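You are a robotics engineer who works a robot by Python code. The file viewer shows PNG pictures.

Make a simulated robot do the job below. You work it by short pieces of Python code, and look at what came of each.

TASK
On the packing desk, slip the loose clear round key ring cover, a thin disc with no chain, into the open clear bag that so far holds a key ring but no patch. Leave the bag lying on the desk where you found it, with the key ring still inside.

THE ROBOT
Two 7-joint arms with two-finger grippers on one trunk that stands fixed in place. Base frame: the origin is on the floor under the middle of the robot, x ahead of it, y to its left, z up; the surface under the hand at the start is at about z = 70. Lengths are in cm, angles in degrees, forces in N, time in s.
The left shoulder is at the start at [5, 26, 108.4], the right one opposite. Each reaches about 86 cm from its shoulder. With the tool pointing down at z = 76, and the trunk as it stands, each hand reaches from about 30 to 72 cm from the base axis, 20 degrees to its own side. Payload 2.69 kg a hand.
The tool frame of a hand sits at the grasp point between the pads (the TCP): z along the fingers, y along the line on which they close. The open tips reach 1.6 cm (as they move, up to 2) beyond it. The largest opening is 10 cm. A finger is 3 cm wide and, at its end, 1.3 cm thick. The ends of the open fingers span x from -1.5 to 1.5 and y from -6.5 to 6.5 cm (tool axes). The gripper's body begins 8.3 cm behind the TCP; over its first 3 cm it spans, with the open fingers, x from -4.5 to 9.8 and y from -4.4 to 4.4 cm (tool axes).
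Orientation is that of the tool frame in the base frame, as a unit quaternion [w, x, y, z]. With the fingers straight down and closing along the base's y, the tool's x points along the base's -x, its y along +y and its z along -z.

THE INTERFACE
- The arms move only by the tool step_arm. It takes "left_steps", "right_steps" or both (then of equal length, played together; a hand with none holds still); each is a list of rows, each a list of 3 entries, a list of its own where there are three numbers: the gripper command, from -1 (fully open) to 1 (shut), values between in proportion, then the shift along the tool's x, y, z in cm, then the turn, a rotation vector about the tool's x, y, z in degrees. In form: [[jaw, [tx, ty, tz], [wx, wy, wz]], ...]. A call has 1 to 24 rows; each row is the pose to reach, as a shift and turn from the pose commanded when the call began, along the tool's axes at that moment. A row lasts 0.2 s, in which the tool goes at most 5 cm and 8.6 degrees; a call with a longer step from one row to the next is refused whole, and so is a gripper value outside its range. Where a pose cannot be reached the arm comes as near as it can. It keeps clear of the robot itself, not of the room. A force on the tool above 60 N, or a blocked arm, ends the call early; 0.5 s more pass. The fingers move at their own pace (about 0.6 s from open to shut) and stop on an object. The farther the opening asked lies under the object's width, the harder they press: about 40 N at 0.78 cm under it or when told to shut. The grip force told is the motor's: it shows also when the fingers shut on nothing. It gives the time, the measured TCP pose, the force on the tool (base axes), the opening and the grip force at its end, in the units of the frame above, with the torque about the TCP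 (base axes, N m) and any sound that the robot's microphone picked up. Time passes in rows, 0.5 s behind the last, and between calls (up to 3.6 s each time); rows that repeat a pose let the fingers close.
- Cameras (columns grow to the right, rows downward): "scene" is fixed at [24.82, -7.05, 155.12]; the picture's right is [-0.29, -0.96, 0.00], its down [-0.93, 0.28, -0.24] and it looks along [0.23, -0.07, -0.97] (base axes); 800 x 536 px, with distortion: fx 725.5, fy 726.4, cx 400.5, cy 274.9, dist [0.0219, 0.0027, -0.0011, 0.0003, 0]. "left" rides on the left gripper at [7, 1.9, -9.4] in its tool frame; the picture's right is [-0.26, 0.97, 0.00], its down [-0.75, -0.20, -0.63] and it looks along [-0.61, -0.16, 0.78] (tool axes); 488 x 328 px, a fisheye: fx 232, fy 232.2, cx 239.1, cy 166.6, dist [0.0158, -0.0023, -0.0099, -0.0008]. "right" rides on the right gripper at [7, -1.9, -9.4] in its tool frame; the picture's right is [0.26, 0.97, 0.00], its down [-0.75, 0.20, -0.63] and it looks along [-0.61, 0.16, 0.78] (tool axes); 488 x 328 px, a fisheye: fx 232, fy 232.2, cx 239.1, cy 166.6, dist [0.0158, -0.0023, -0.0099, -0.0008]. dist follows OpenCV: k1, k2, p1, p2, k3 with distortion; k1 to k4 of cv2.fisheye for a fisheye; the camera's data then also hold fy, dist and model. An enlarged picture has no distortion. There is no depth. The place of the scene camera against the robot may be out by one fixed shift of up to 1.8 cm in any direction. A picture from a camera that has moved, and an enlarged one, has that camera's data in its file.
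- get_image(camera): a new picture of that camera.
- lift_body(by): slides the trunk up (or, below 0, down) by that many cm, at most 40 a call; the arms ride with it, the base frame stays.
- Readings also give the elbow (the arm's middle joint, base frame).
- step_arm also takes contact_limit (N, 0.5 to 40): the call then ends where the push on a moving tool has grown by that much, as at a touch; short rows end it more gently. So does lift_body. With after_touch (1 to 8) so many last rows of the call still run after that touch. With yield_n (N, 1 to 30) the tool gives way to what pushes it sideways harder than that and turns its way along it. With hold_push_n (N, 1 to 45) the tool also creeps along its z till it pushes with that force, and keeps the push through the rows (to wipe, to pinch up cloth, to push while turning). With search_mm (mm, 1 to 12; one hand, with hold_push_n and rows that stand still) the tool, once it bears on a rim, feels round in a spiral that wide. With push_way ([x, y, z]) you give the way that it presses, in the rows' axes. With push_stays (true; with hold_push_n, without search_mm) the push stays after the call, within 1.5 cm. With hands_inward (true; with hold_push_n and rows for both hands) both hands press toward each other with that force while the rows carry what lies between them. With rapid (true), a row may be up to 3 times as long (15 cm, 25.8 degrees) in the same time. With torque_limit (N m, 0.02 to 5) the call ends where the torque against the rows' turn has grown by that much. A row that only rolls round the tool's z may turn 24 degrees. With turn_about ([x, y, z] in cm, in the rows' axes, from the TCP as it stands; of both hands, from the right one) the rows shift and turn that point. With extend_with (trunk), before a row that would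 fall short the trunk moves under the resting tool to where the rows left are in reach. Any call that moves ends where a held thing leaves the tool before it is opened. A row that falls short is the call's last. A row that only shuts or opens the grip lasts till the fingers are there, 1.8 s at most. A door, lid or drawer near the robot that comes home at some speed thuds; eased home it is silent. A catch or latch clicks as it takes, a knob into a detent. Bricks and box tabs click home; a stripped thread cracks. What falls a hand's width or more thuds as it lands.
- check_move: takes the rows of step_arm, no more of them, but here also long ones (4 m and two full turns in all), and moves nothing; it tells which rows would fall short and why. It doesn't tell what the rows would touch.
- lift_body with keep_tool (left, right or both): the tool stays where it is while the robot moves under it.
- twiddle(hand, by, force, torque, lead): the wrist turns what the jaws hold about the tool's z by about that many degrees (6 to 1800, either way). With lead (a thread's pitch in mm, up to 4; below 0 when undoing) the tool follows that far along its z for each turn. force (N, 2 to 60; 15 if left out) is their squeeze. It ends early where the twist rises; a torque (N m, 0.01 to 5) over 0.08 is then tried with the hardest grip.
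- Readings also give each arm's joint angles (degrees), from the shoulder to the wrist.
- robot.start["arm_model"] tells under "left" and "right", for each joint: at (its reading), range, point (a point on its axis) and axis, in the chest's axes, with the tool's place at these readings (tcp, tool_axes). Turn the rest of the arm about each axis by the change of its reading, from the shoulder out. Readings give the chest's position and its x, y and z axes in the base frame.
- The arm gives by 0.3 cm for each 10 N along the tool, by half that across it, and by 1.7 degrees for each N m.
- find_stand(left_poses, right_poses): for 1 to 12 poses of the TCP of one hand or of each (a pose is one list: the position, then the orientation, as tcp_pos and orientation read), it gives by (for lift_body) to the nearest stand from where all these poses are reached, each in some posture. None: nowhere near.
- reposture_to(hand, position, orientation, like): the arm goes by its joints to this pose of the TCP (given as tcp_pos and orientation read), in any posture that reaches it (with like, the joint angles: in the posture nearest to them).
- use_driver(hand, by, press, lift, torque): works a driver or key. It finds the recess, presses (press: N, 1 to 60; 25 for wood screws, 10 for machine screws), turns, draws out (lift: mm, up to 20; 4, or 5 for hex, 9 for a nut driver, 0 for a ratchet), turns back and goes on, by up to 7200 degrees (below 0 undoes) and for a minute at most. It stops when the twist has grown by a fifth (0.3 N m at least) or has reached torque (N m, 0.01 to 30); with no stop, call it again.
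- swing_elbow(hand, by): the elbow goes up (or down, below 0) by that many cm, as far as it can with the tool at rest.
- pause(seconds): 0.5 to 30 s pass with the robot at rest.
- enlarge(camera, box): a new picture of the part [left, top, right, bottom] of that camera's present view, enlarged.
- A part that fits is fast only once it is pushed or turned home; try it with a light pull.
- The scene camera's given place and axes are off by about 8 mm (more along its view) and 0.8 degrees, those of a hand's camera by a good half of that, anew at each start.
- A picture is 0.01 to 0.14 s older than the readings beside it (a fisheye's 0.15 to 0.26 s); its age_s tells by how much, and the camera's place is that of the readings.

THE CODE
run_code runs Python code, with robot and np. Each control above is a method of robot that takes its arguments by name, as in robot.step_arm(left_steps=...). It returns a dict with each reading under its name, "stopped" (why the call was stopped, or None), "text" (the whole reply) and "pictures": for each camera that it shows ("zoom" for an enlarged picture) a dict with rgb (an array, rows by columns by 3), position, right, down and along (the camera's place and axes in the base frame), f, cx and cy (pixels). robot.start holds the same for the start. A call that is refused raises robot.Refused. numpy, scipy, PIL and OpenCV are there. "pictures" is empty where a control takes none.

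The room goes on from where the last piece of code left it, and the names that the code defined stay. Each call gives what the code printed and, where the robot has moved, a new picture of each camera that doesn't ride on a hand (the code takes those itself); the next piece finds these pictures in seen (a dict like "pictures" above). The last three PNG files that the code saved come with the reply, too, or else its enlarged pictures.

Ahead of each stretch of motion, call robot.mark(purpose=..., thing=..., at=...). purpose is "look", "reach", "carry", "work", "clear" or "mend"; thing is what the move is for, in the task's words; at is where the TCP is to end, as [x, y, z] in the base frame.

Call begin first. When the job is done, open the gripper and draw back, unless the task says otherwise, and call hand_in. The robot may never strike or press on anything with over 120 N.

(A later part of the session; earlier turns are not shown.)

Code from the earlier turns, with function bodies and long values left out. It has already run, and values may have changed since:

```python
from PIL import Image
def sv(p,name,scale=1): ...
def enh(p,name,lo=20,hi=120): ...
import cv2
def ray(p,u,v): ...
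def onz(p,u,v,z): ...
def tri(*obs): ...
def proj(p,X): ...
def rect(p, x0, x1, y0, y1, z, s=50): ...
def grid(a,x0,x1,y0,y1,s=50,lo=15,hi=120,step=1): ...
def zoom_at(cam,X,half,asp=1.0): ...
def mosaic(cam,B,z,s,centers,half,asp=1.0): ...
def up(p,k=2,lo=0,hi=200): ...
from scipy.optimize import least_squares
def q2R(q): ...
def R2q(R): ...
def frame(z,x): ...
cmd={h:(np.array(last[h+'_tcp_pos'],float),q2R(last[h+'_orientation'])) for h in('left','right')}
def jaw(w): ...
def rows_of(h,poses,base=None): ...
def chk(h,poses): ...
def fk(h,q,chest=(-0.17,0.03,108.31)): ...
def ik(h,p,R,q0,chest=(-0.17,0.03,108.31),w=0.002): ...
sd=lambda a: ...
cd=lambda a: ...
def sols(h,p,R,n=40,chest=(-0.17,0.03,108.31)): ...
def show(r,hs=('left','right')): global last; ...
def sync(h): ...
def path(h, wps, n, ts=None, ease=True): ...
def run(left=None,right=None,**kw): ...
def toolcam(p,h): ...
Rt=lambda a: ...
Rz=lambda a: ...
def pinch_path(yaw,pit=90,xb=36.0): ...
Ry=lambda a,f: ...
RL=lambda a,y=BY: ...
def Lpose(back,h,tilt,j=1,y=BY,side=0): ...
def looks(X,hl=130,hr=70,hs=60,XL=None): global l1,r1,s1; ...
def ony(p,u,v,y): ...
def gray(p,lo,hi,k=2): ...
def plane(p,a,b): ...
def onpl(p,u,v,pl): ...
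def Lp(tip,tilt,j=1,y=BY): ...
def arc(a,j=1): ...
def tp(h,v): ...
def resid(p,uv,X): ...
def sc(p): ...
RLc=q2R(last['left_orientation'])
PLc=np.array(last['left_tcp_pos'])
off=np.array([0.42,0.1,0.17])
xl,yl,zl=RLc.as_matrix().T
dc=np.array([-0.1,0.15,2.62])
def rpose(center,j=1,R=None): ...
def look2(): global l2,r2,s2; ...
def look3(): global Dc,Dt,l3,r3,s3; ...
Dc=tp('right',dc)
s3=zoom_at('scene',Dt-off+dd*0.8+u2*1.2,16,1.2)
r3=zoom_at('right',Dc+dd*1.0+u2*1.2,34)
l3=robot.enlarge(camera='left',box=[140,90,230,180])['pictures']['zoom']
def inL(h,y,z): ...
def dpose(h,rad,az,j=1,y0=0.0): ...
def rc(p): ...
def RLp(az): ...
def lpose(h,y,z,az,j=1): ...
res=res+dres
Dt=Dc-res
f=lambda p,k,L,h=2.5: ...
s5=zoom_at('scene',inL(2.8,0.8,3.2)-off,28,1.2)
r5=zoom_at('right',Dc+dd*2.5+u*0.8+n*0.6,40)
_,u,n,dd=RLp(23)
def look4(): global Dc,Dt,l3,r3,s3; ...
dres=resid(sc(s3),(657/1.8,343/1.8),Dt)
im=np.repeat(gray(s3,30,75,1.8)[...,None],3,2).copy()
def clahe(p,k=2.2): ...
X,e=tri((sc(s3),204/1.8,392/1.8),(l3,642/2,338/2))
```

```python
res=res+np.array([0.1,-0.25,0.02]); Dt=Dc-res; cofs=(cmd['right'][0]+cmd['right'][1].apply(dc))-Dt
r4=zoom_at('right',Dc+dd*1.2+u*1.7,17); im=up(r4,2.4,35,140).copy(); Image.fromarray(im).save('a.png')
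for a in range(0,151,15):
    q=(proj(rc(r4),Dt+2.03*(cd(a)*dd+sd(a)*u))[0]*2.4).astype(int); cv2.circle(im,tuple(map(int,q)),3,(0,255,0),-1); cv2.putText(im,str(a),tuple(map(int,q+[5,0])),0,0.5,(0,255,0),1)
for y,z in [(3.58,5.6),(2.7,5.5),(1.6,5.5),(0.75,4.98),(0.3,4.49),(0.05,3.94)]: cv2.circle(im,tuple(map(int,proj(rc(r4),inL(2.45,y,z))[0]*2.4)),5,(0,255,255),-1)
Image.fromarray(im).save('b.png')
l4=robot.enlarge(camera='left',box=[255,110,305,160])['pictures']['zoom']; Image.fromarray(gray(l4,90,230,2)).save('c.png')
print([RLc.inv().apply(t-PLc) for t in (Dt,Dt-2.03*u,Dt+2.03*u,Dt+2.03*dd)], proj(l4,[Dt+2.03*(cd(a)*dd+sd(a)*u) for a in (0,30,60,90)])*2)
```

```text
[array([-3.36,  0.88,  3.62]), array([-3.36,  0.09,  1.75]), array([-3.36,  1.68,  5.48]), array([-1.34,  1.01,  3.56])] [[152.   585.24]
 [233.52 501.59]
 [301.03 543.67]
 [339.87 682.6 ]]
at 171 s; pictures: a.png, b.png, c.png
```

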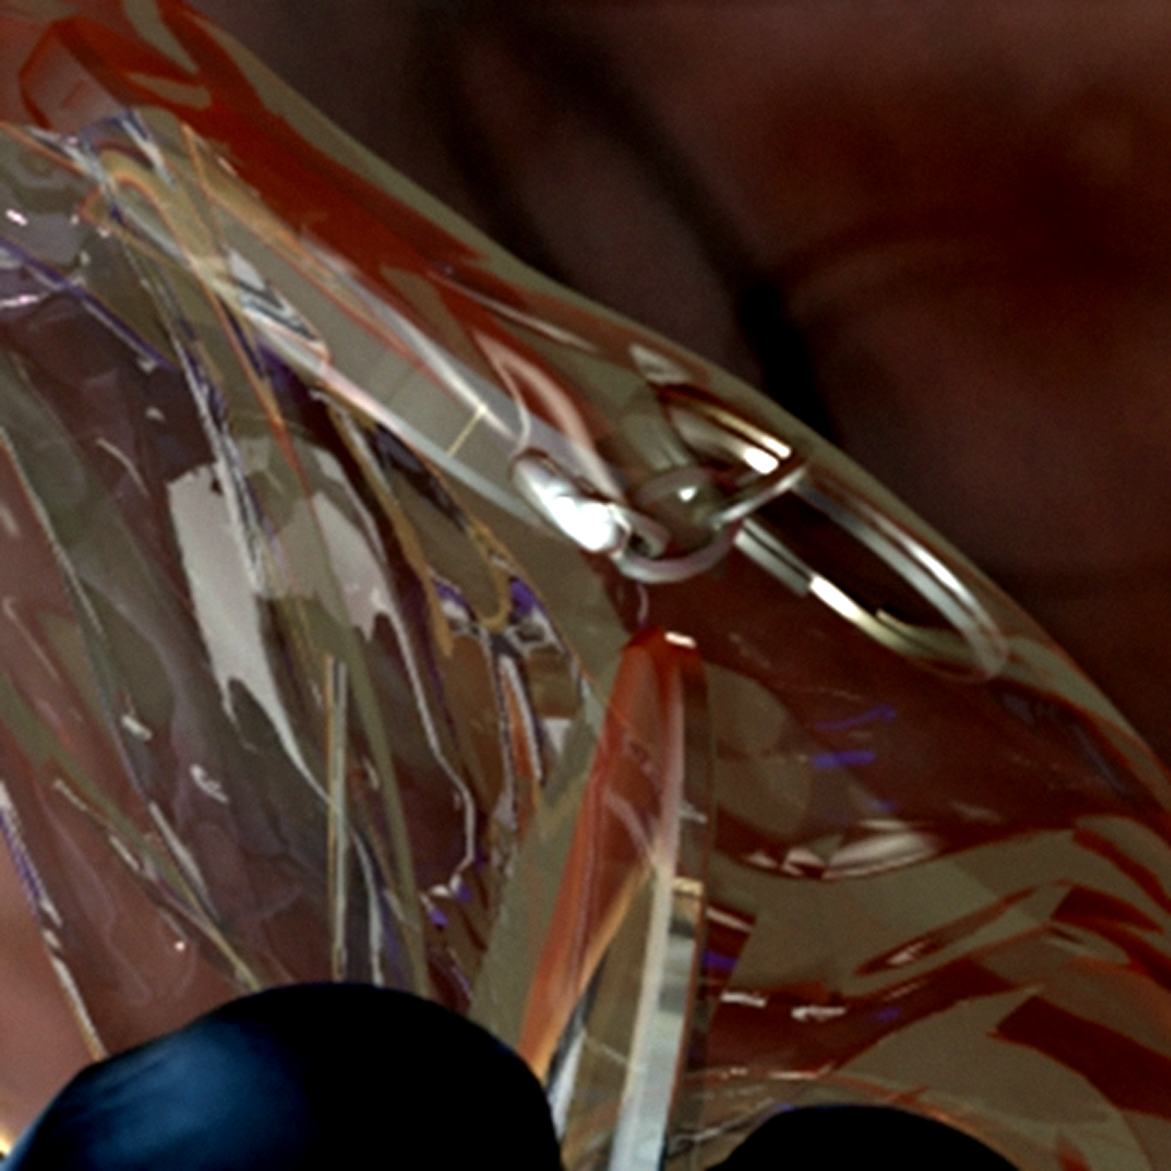

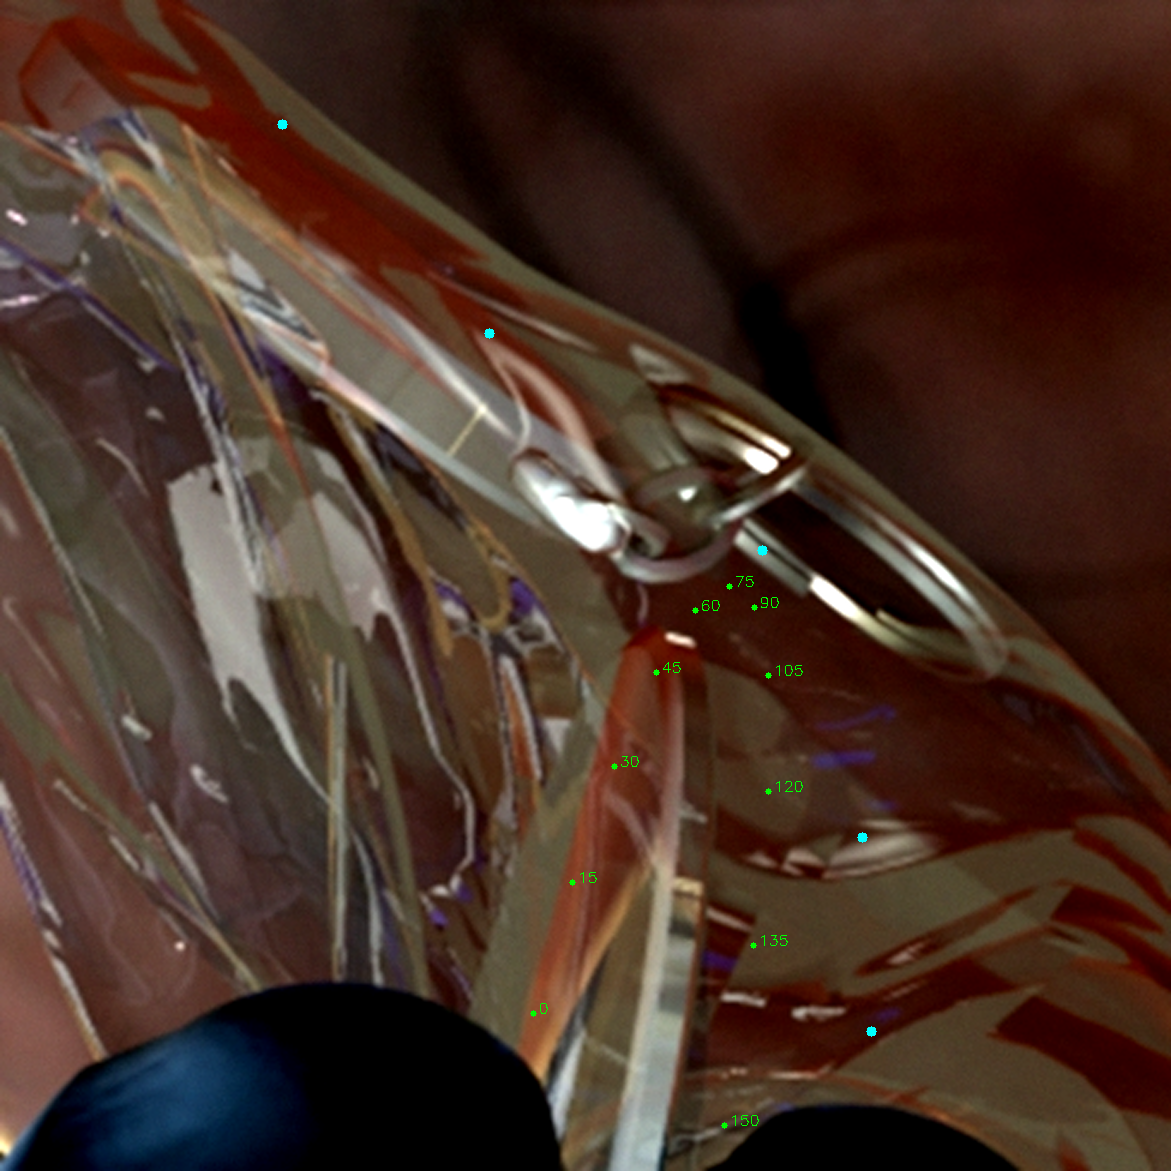

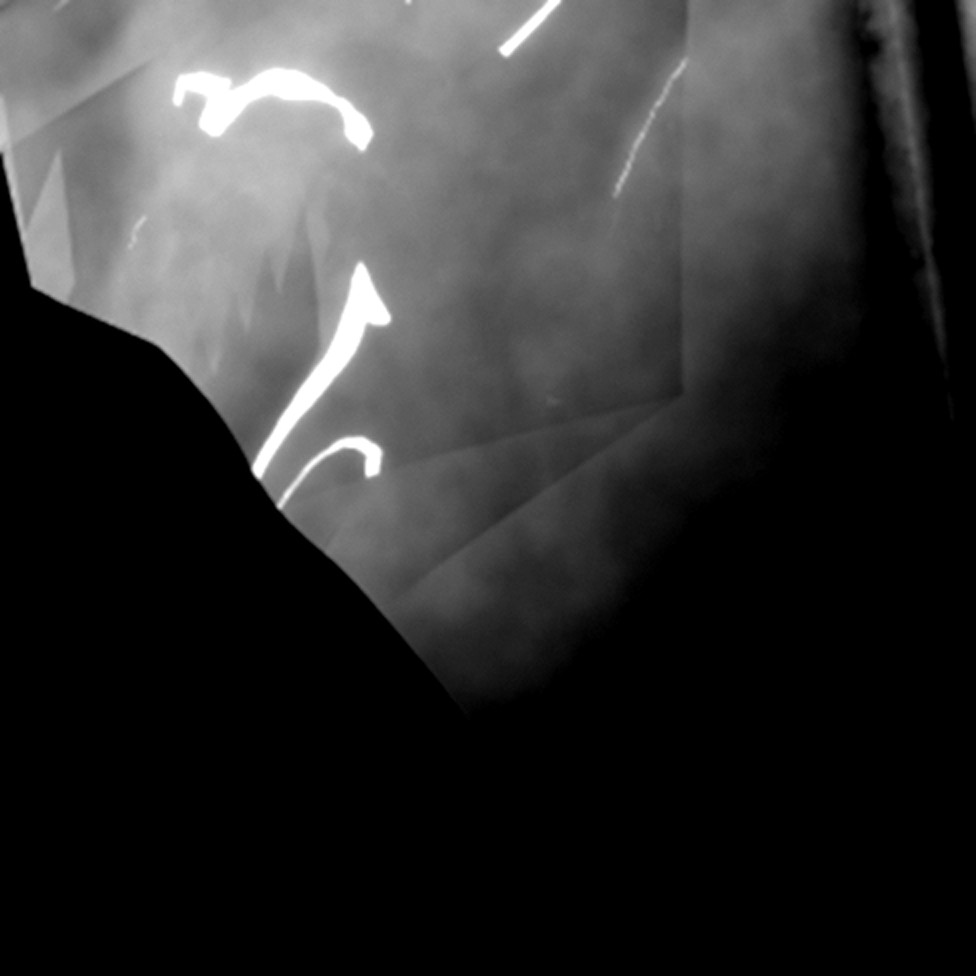

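```python
r=run(right=path('right',[lpose(3.2,0.82,3.2,26),lpose(2.3,0.92,3.22,28)],7))
_,u,n,dd=RLp(28)
look4()
l4=robot.enlarge(camera='left',box=[235,95,315,175])['pictures']['zoom']; Image.fromarray(up(l4,2,40,240)).save('c.png')
```

```text
t 173.2 stopped None
right [53.92, 1.72, 88.6] z [-0.22  0.11 -0.97] F [1.0, 0.5, 1.4] w 0.14 g 35.7 q [89.6, 2.2, -88.8, 56.4, 103.1, -92.9, -158.3]
["right joints allow a turn about the tool's z of: [340.0, -10.0]", 'chest position: [0.07, 0.02, 108.41]']
[array([-2.38,  0.88,  3.2 ]), array([-2.38, -0.07,  1.41]), array([-2.38,  1.84,  4.99]), array([-0.36,  1.01,  3.13])]
at 173 s; pictures: scene, a.png, b.png, c.png
```

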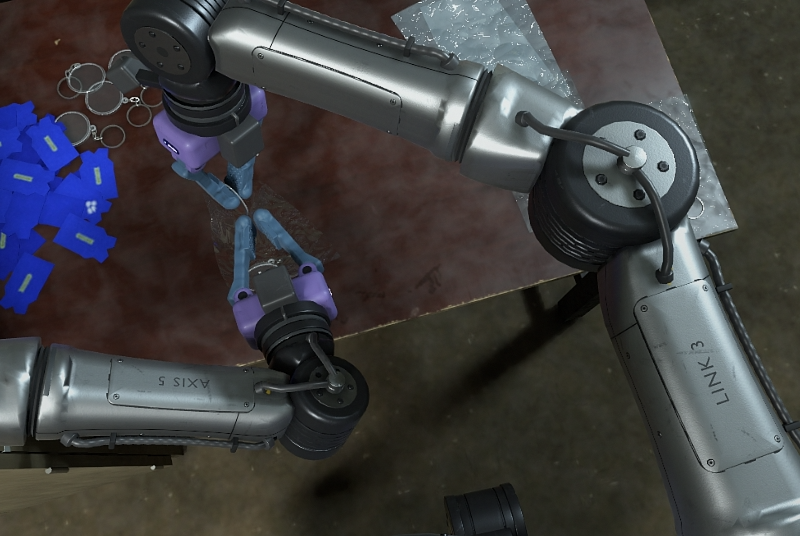

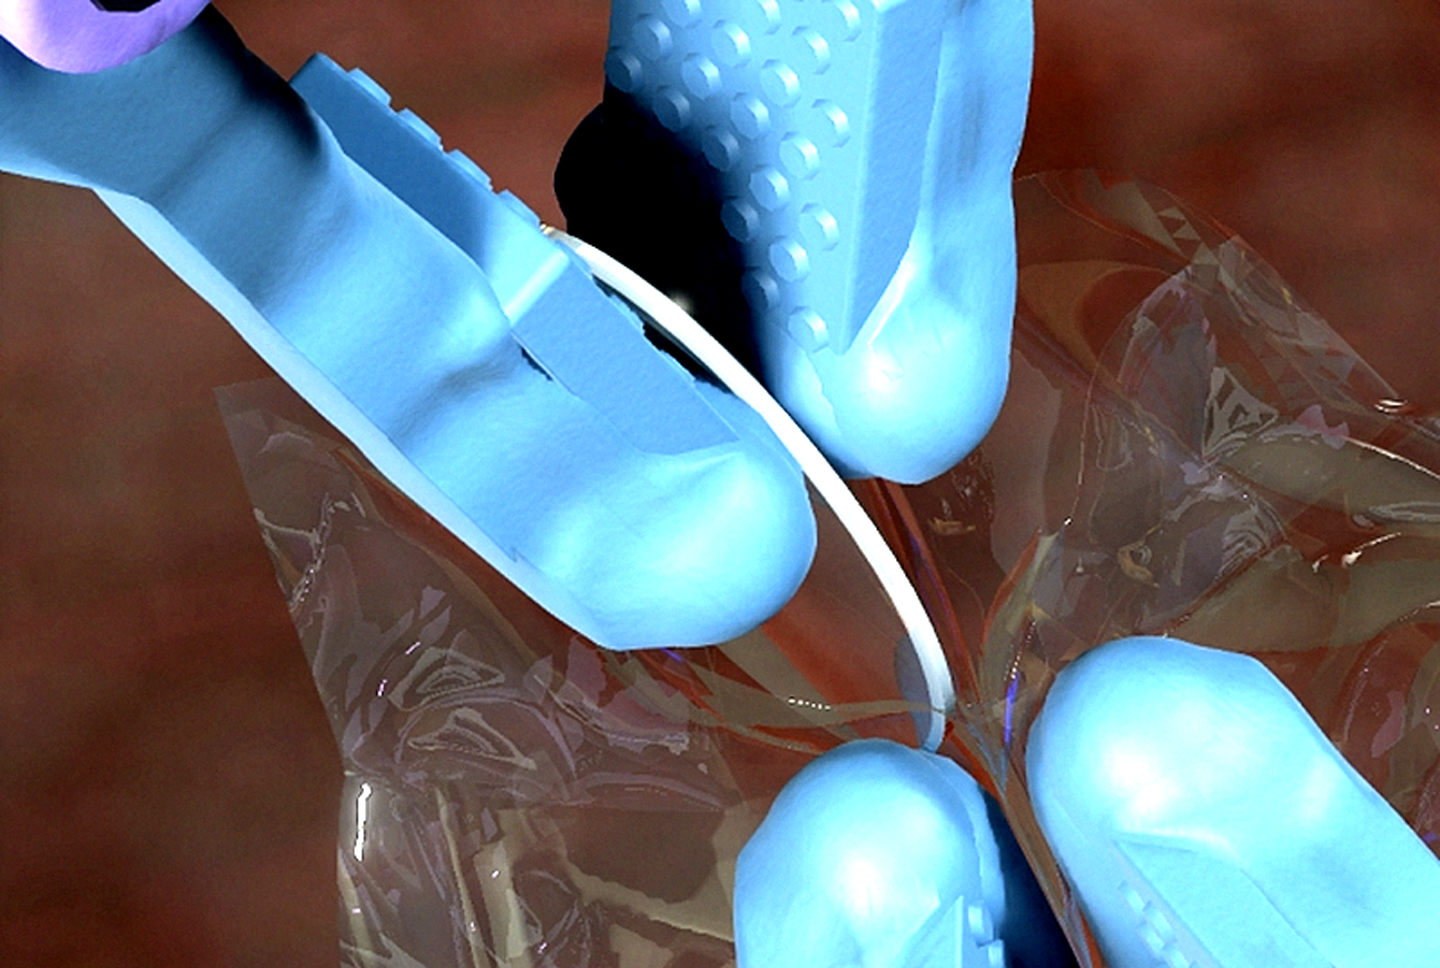

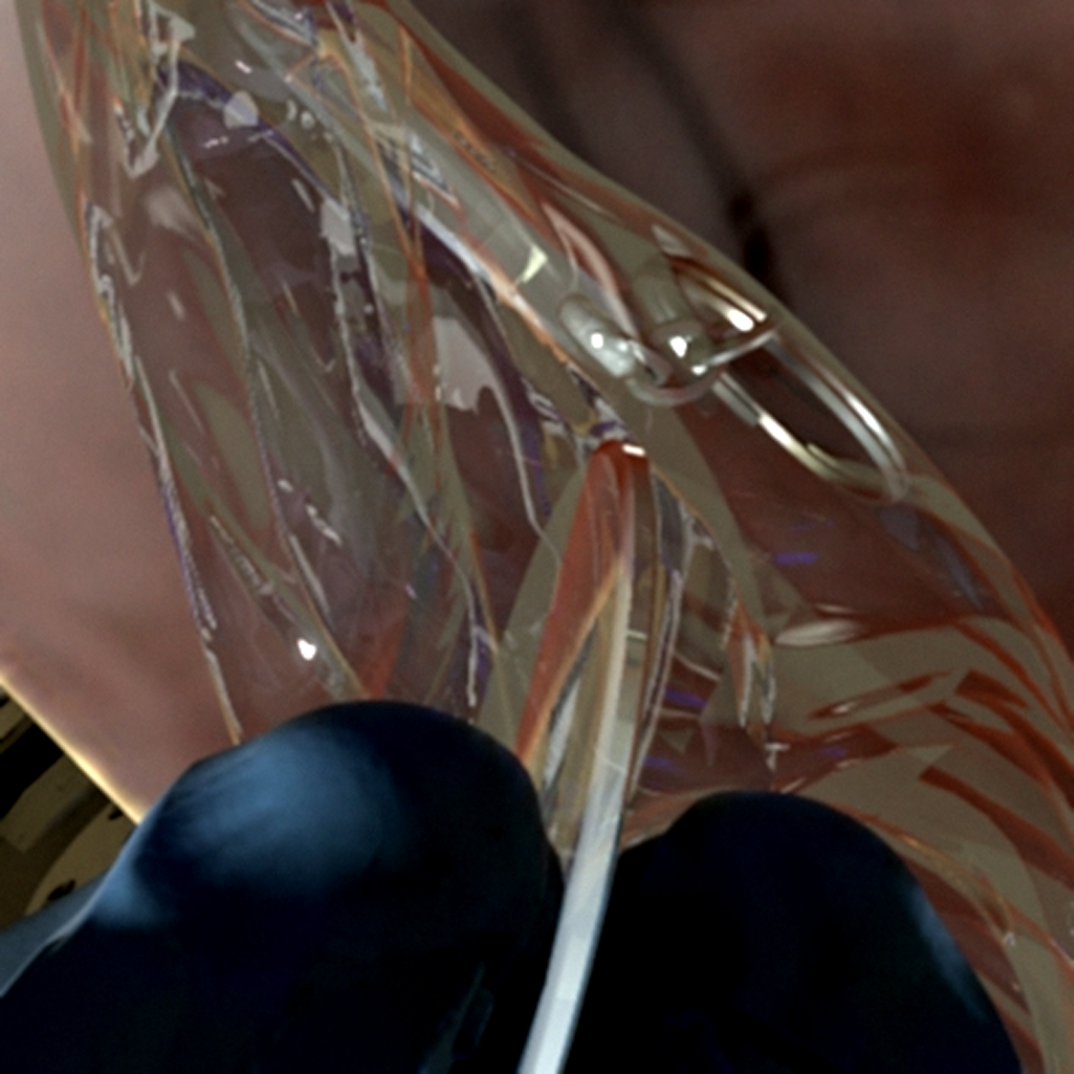

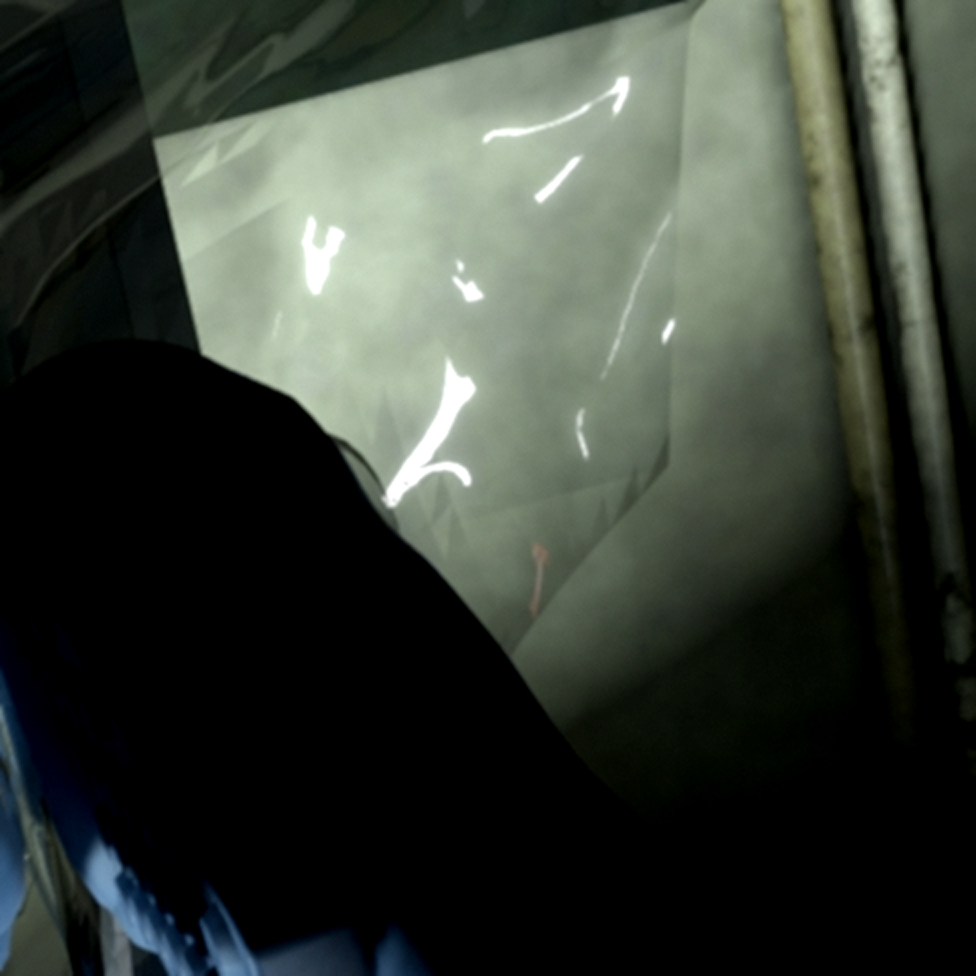

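```python
r=run(right=path('right',[lpose(2.1,1.05,3.5,29),lpose(1.5,1.12,3.55,30)],5))
_,u,n,dd=RLp(30)
look4()
l4=robot.enlarge(camera='left',box=[235,95,315,175])['pictures']['zoom']; Image.fromarray(up(l4,2,40,240)).save('c.png')
```

```text
t 174.7 stopped None
right [53.81, 1.93, 87.59] z [-0.22  0.11 -0.97] F [0.3, 0.3, 0.0] w 0.14 g 35.9 q [88.5, 1.9, -88.8, 56.0, 102.3, -92.1, -160.6]
["right joints allow a turn about the tool's z of: [340.0, -10.0]", 'chest position: [0.07, 0.02, 108.41]']
[array([-1.4 ,  1.12,  3.45]), array([-1.4 ,  0.1 ,  1.69]), array([-1.4 ,  2.13,  5.21]), array([0.63, 1.24, 3.38])]
at 175 s; pictures: scene, a.png, b.png, c.png
```

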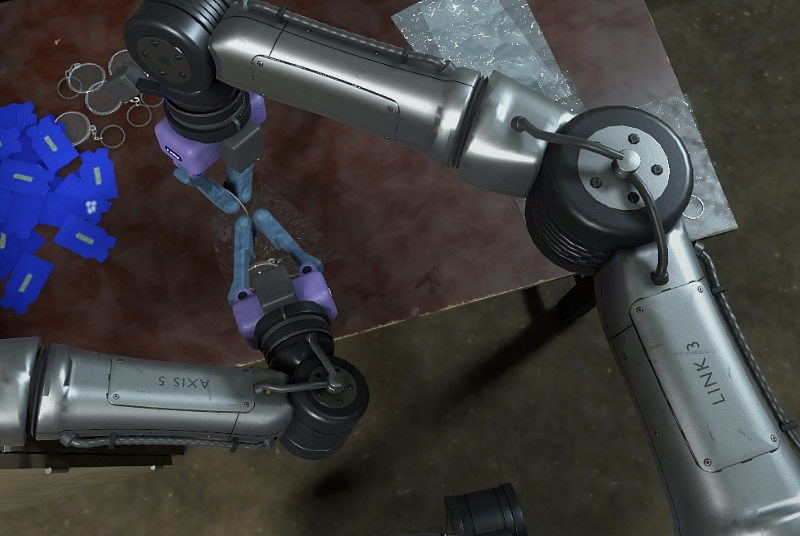

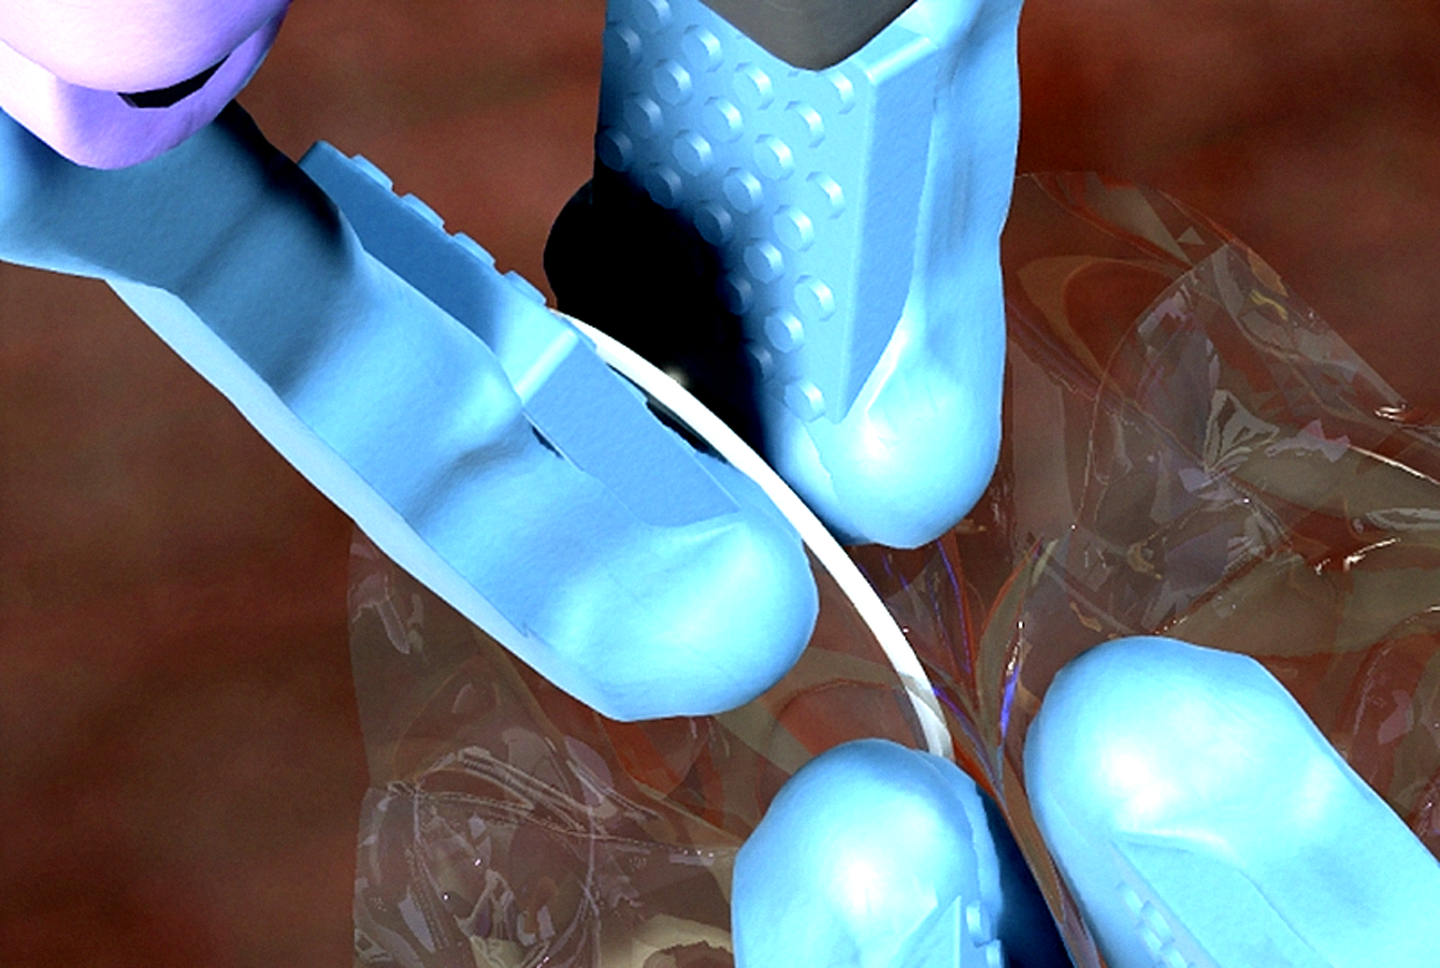

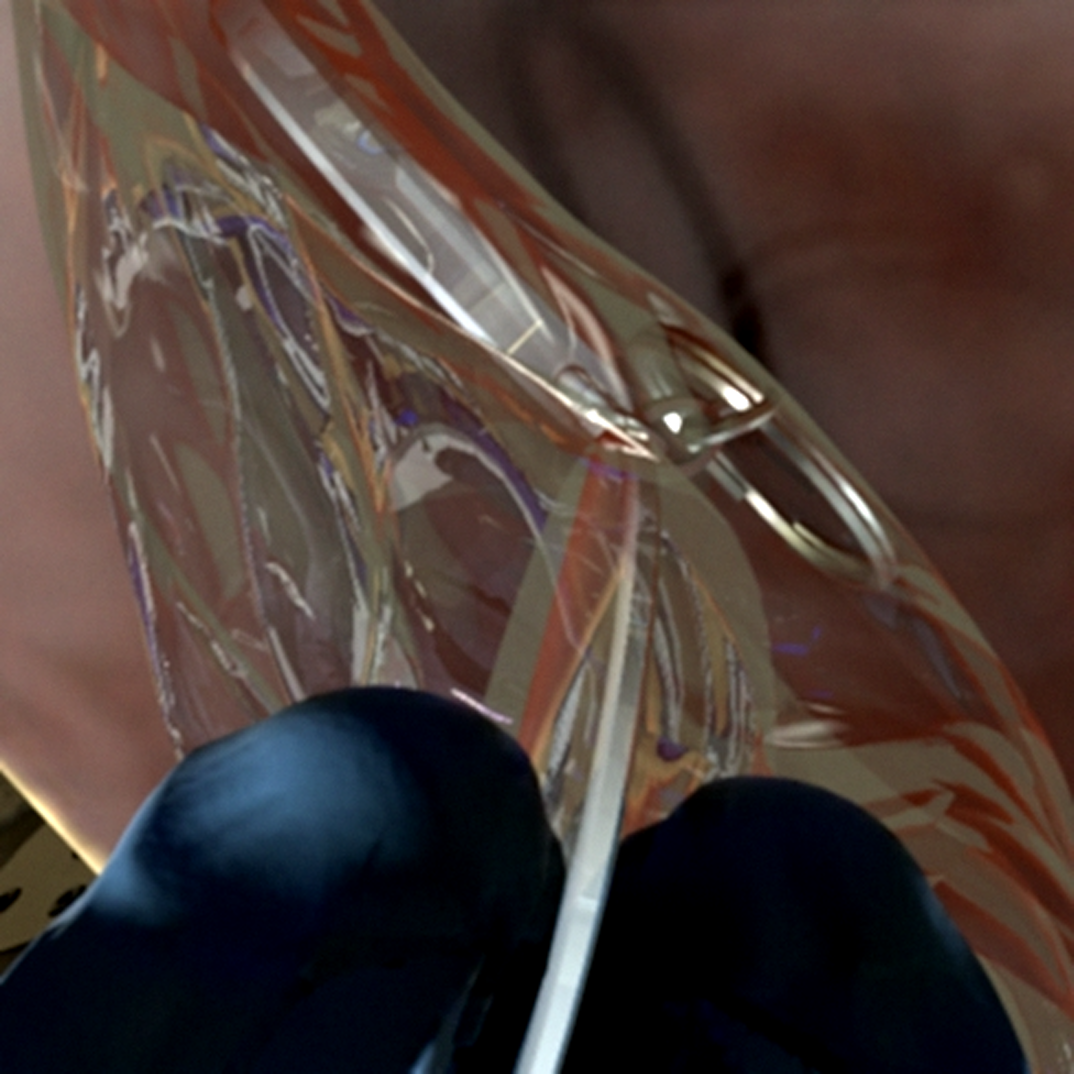

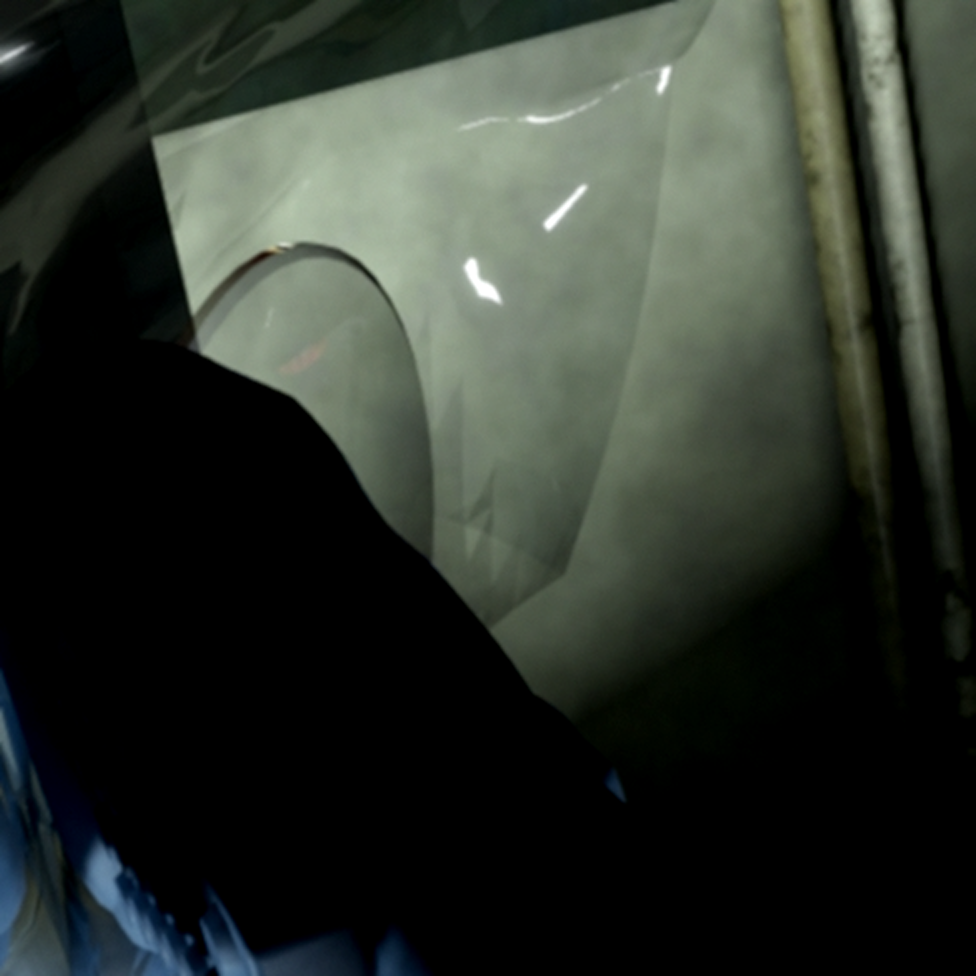

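```python
p,R=cmd['right']
robot.mark(purpose='clear',thing='loose clear round key ring cover',at=[float(a) for a in p-dd*2.2])
r=run(right=[(p,R,jaw(1.3)),(p,R,jaw(1.3))]+[(p-dd*t,R,jaw(1.3)) for t in (0.4,1.1,1.8,2.2)])
look4()
pl=robot.get_image(camera='left')['pictures']['left']; Image.fromarray(up(pl,2.5,0,220)).save('c.png')
```

```text
t 177.1 stopped None
right [54.73, 1.99, 89.74] z [-0.22  0.12 -0.97] F [-0.3, 0.5, -0.6] w 1.3 g 0.1 q [90.1, 0.7, -87.6, 53.0, 102.8, -94.4, -161.9]
["right joints allow a turn about the tool's z of: [340.0, -10.0]", 'chest position: [0.07, 0.02, 108.41]']
[array([-3.73,  1.07,  3.63]), array([-3.73,  0.05,  1.87]), array([-3.73,  2.08,  5.39]), array([-1.71,  1.19,  3.56])]
at 179 s; pictures: scene, a.png, b.png, c.png
```

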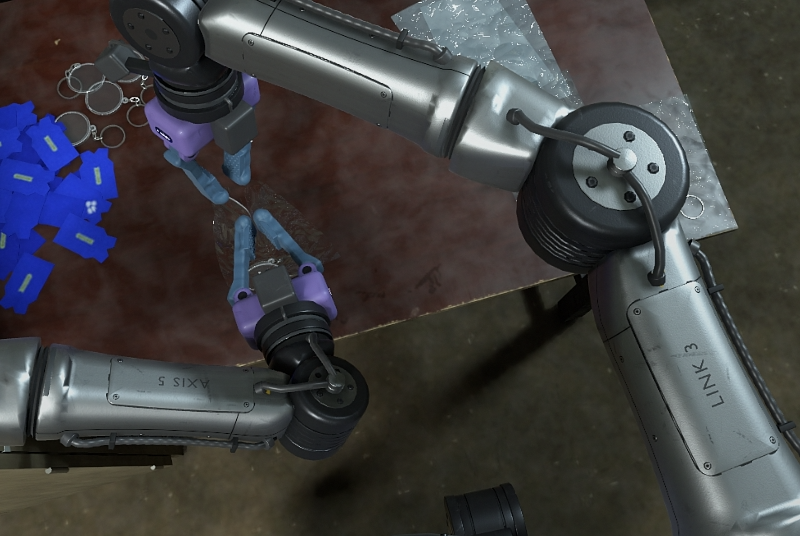

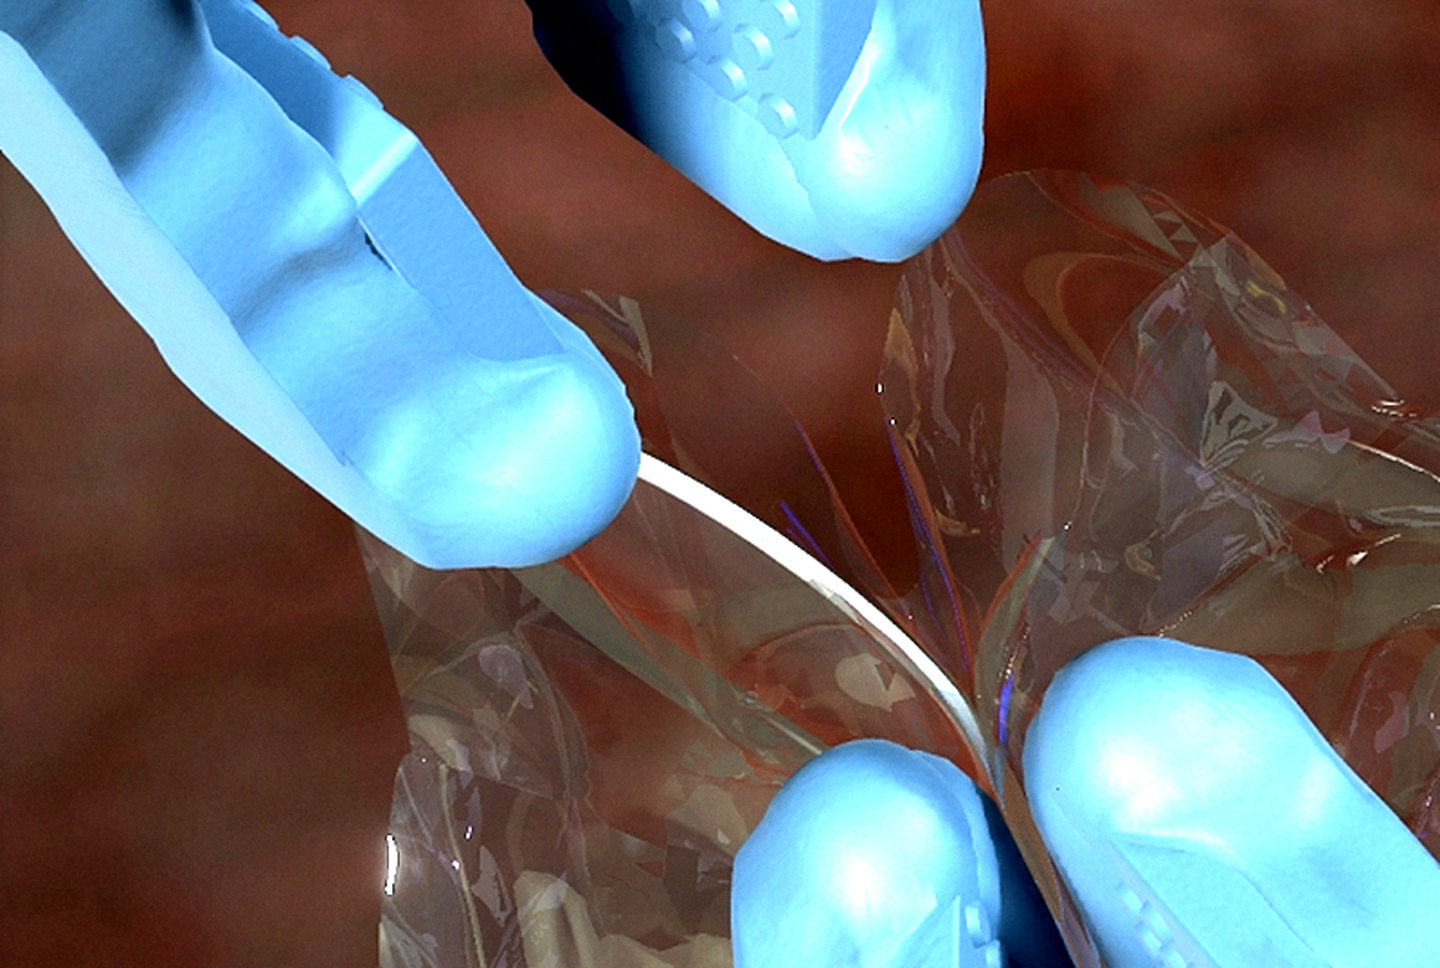

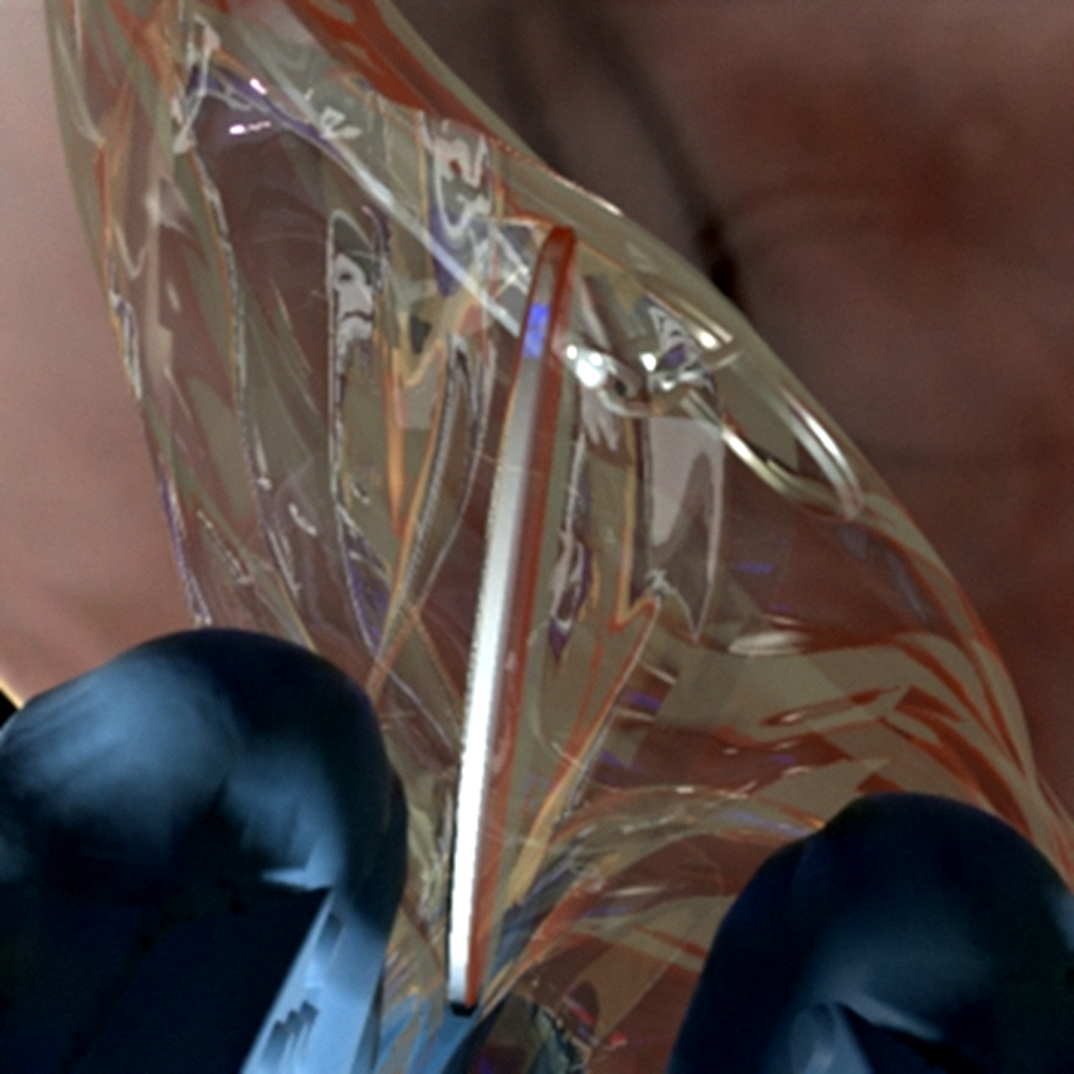

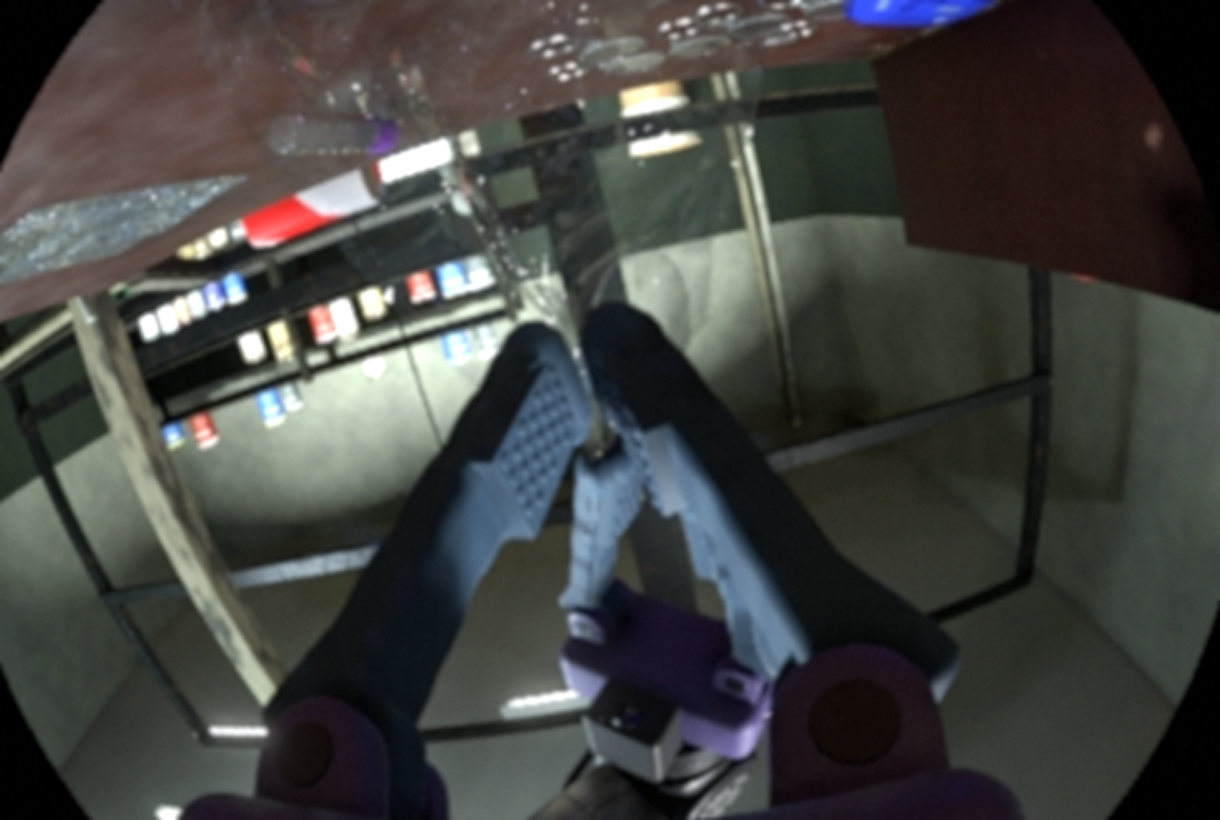

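```python
l4=robot.enlarge(camera='left',box=[225,80,315,170])['pictures']['zoom']; Image.fromarray(up(l4,2,20,240)).save('c.png')
obs=[(sc(s3),1.8,[(650,470),(740,523),(830,585),(900,645),(960,712),(985,765),(530,583),(620,650),(720,720)]),
     (rc(r3),2.2,[(562+45,232-20),(462+45,1005-20),(500+45,560-20),(478+45,760-20),(530+45,340-20)])]
def fitdisc(obs,c0,n0):
    def f(x):
        c=x[:3];nn=x[3:]/np.linalg.norm(x[3:]);a=np.cross(nn,[0.1,0.2,1]);a/=np.linalg.norm(a);b=np.cross(nn,a)
        t=np.radians(np.arange(0,360,0.5));C=c+2.02*(np.outer(np.cos(t),a)+np.outer(np.sin(t),b));out=[]
        for p,k,L in obs:
            for uv in L:
                o,d=ray(p,uv[0]/k,uv[1]/k);V=C-o;out.append(np.min(np.linalg.norm(V-np.outer(V@d,d),axis=1)))
        return np.r_[out,np.linalg.norm(x[3:])-1]
    s=least_squares(f,np.r_[c0,n0],diff_step=1e-3,x_scale=[1,1,1,.3,.3,.3]);return s.x[:3],s.x[3:]/np.linalg.norm(s.x[3:]),s.fun
C,N,e=fitdisc(obs,inL(0.7,1.1,3.3),n); print(RLc.inv().apply(C-PLc),RLc.inv().apply(N),e)
a=np.cross(N,xl);a/=np.linalg.norm(a);b=np.cross(a,N); im=up(l4,2,20,240).copy()
for t in range(0,360,15): cv2.circle(im,tuple(map(int,proj(l4,C+2.02*(cd(t)*a+sd(t)*b))[0]*2)),3,(255,0,0),-1)
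Image.fromarray(im).save('c.png'); print('top',RLc.inv().apply(C-2.02*b-PLc),'down dir',RLc.inv().apply(b))
```

```text
[-0.37  1.26  3.86] [ 0.08  0.79 -0.61] [ 0.01  0.    0.01  0.01  0.01  0.06  0.04  0.03  0.03  0.02  0.04  0.
  0.02  0.02 -0.  ]
top [-2.38  1.39  3.76] down dir [ 1.   -0.06  0.05]
at 179 s; pictures: c.png
```

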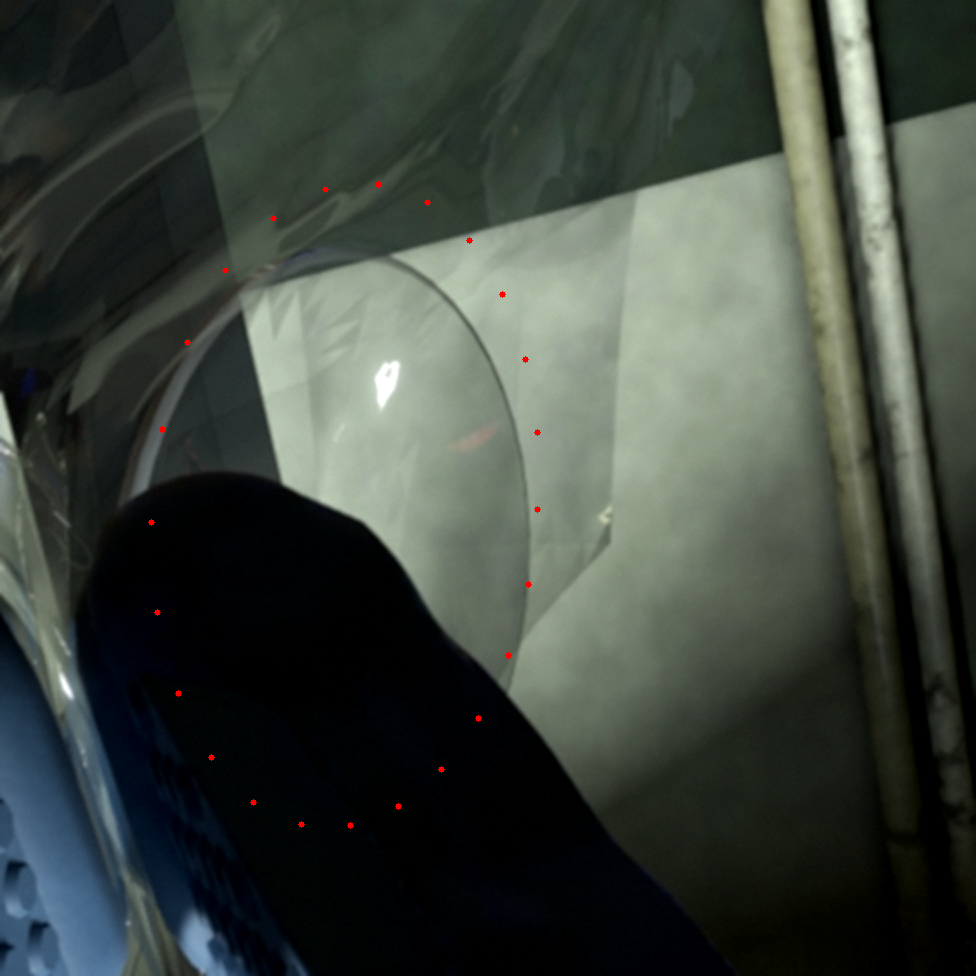

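```python
obs.append((l4,2,[(135,490),(175,375),(245,290),(330,250),(400,262),(470,330),(515,440),(528,560),(515,670)]))
C,N,e=fitdisc(obs,C,N); print(RLc.inv().apply(C-PLc),RLc.inv().apply(N),np.abs(e).max())
s6=zoom_at('scene',inL(-4,1.5,3)-off,60,1.1); Image.fromarray(up(s6,1.8,20,95)).save('a.png')
l6=robot.enlarge(camera='left',box=[170,0,340,170])['pictures']['zoom']; Image.fromarray(clahe(l6,2.2)).save('b.png')
r6=robot.enlarge(camera='right',box=[180,50,310,180])['pictures']['zoom']; Image.fromarray(up(r6,2.2,15,160)).save('c.png')
```

```text
[-0.58  1.18  3.7 ] [ 0.09  0.79 -0.6 ] 0.2058727894098837
at 179 s; pictures: a.png, b.png, c.png
```

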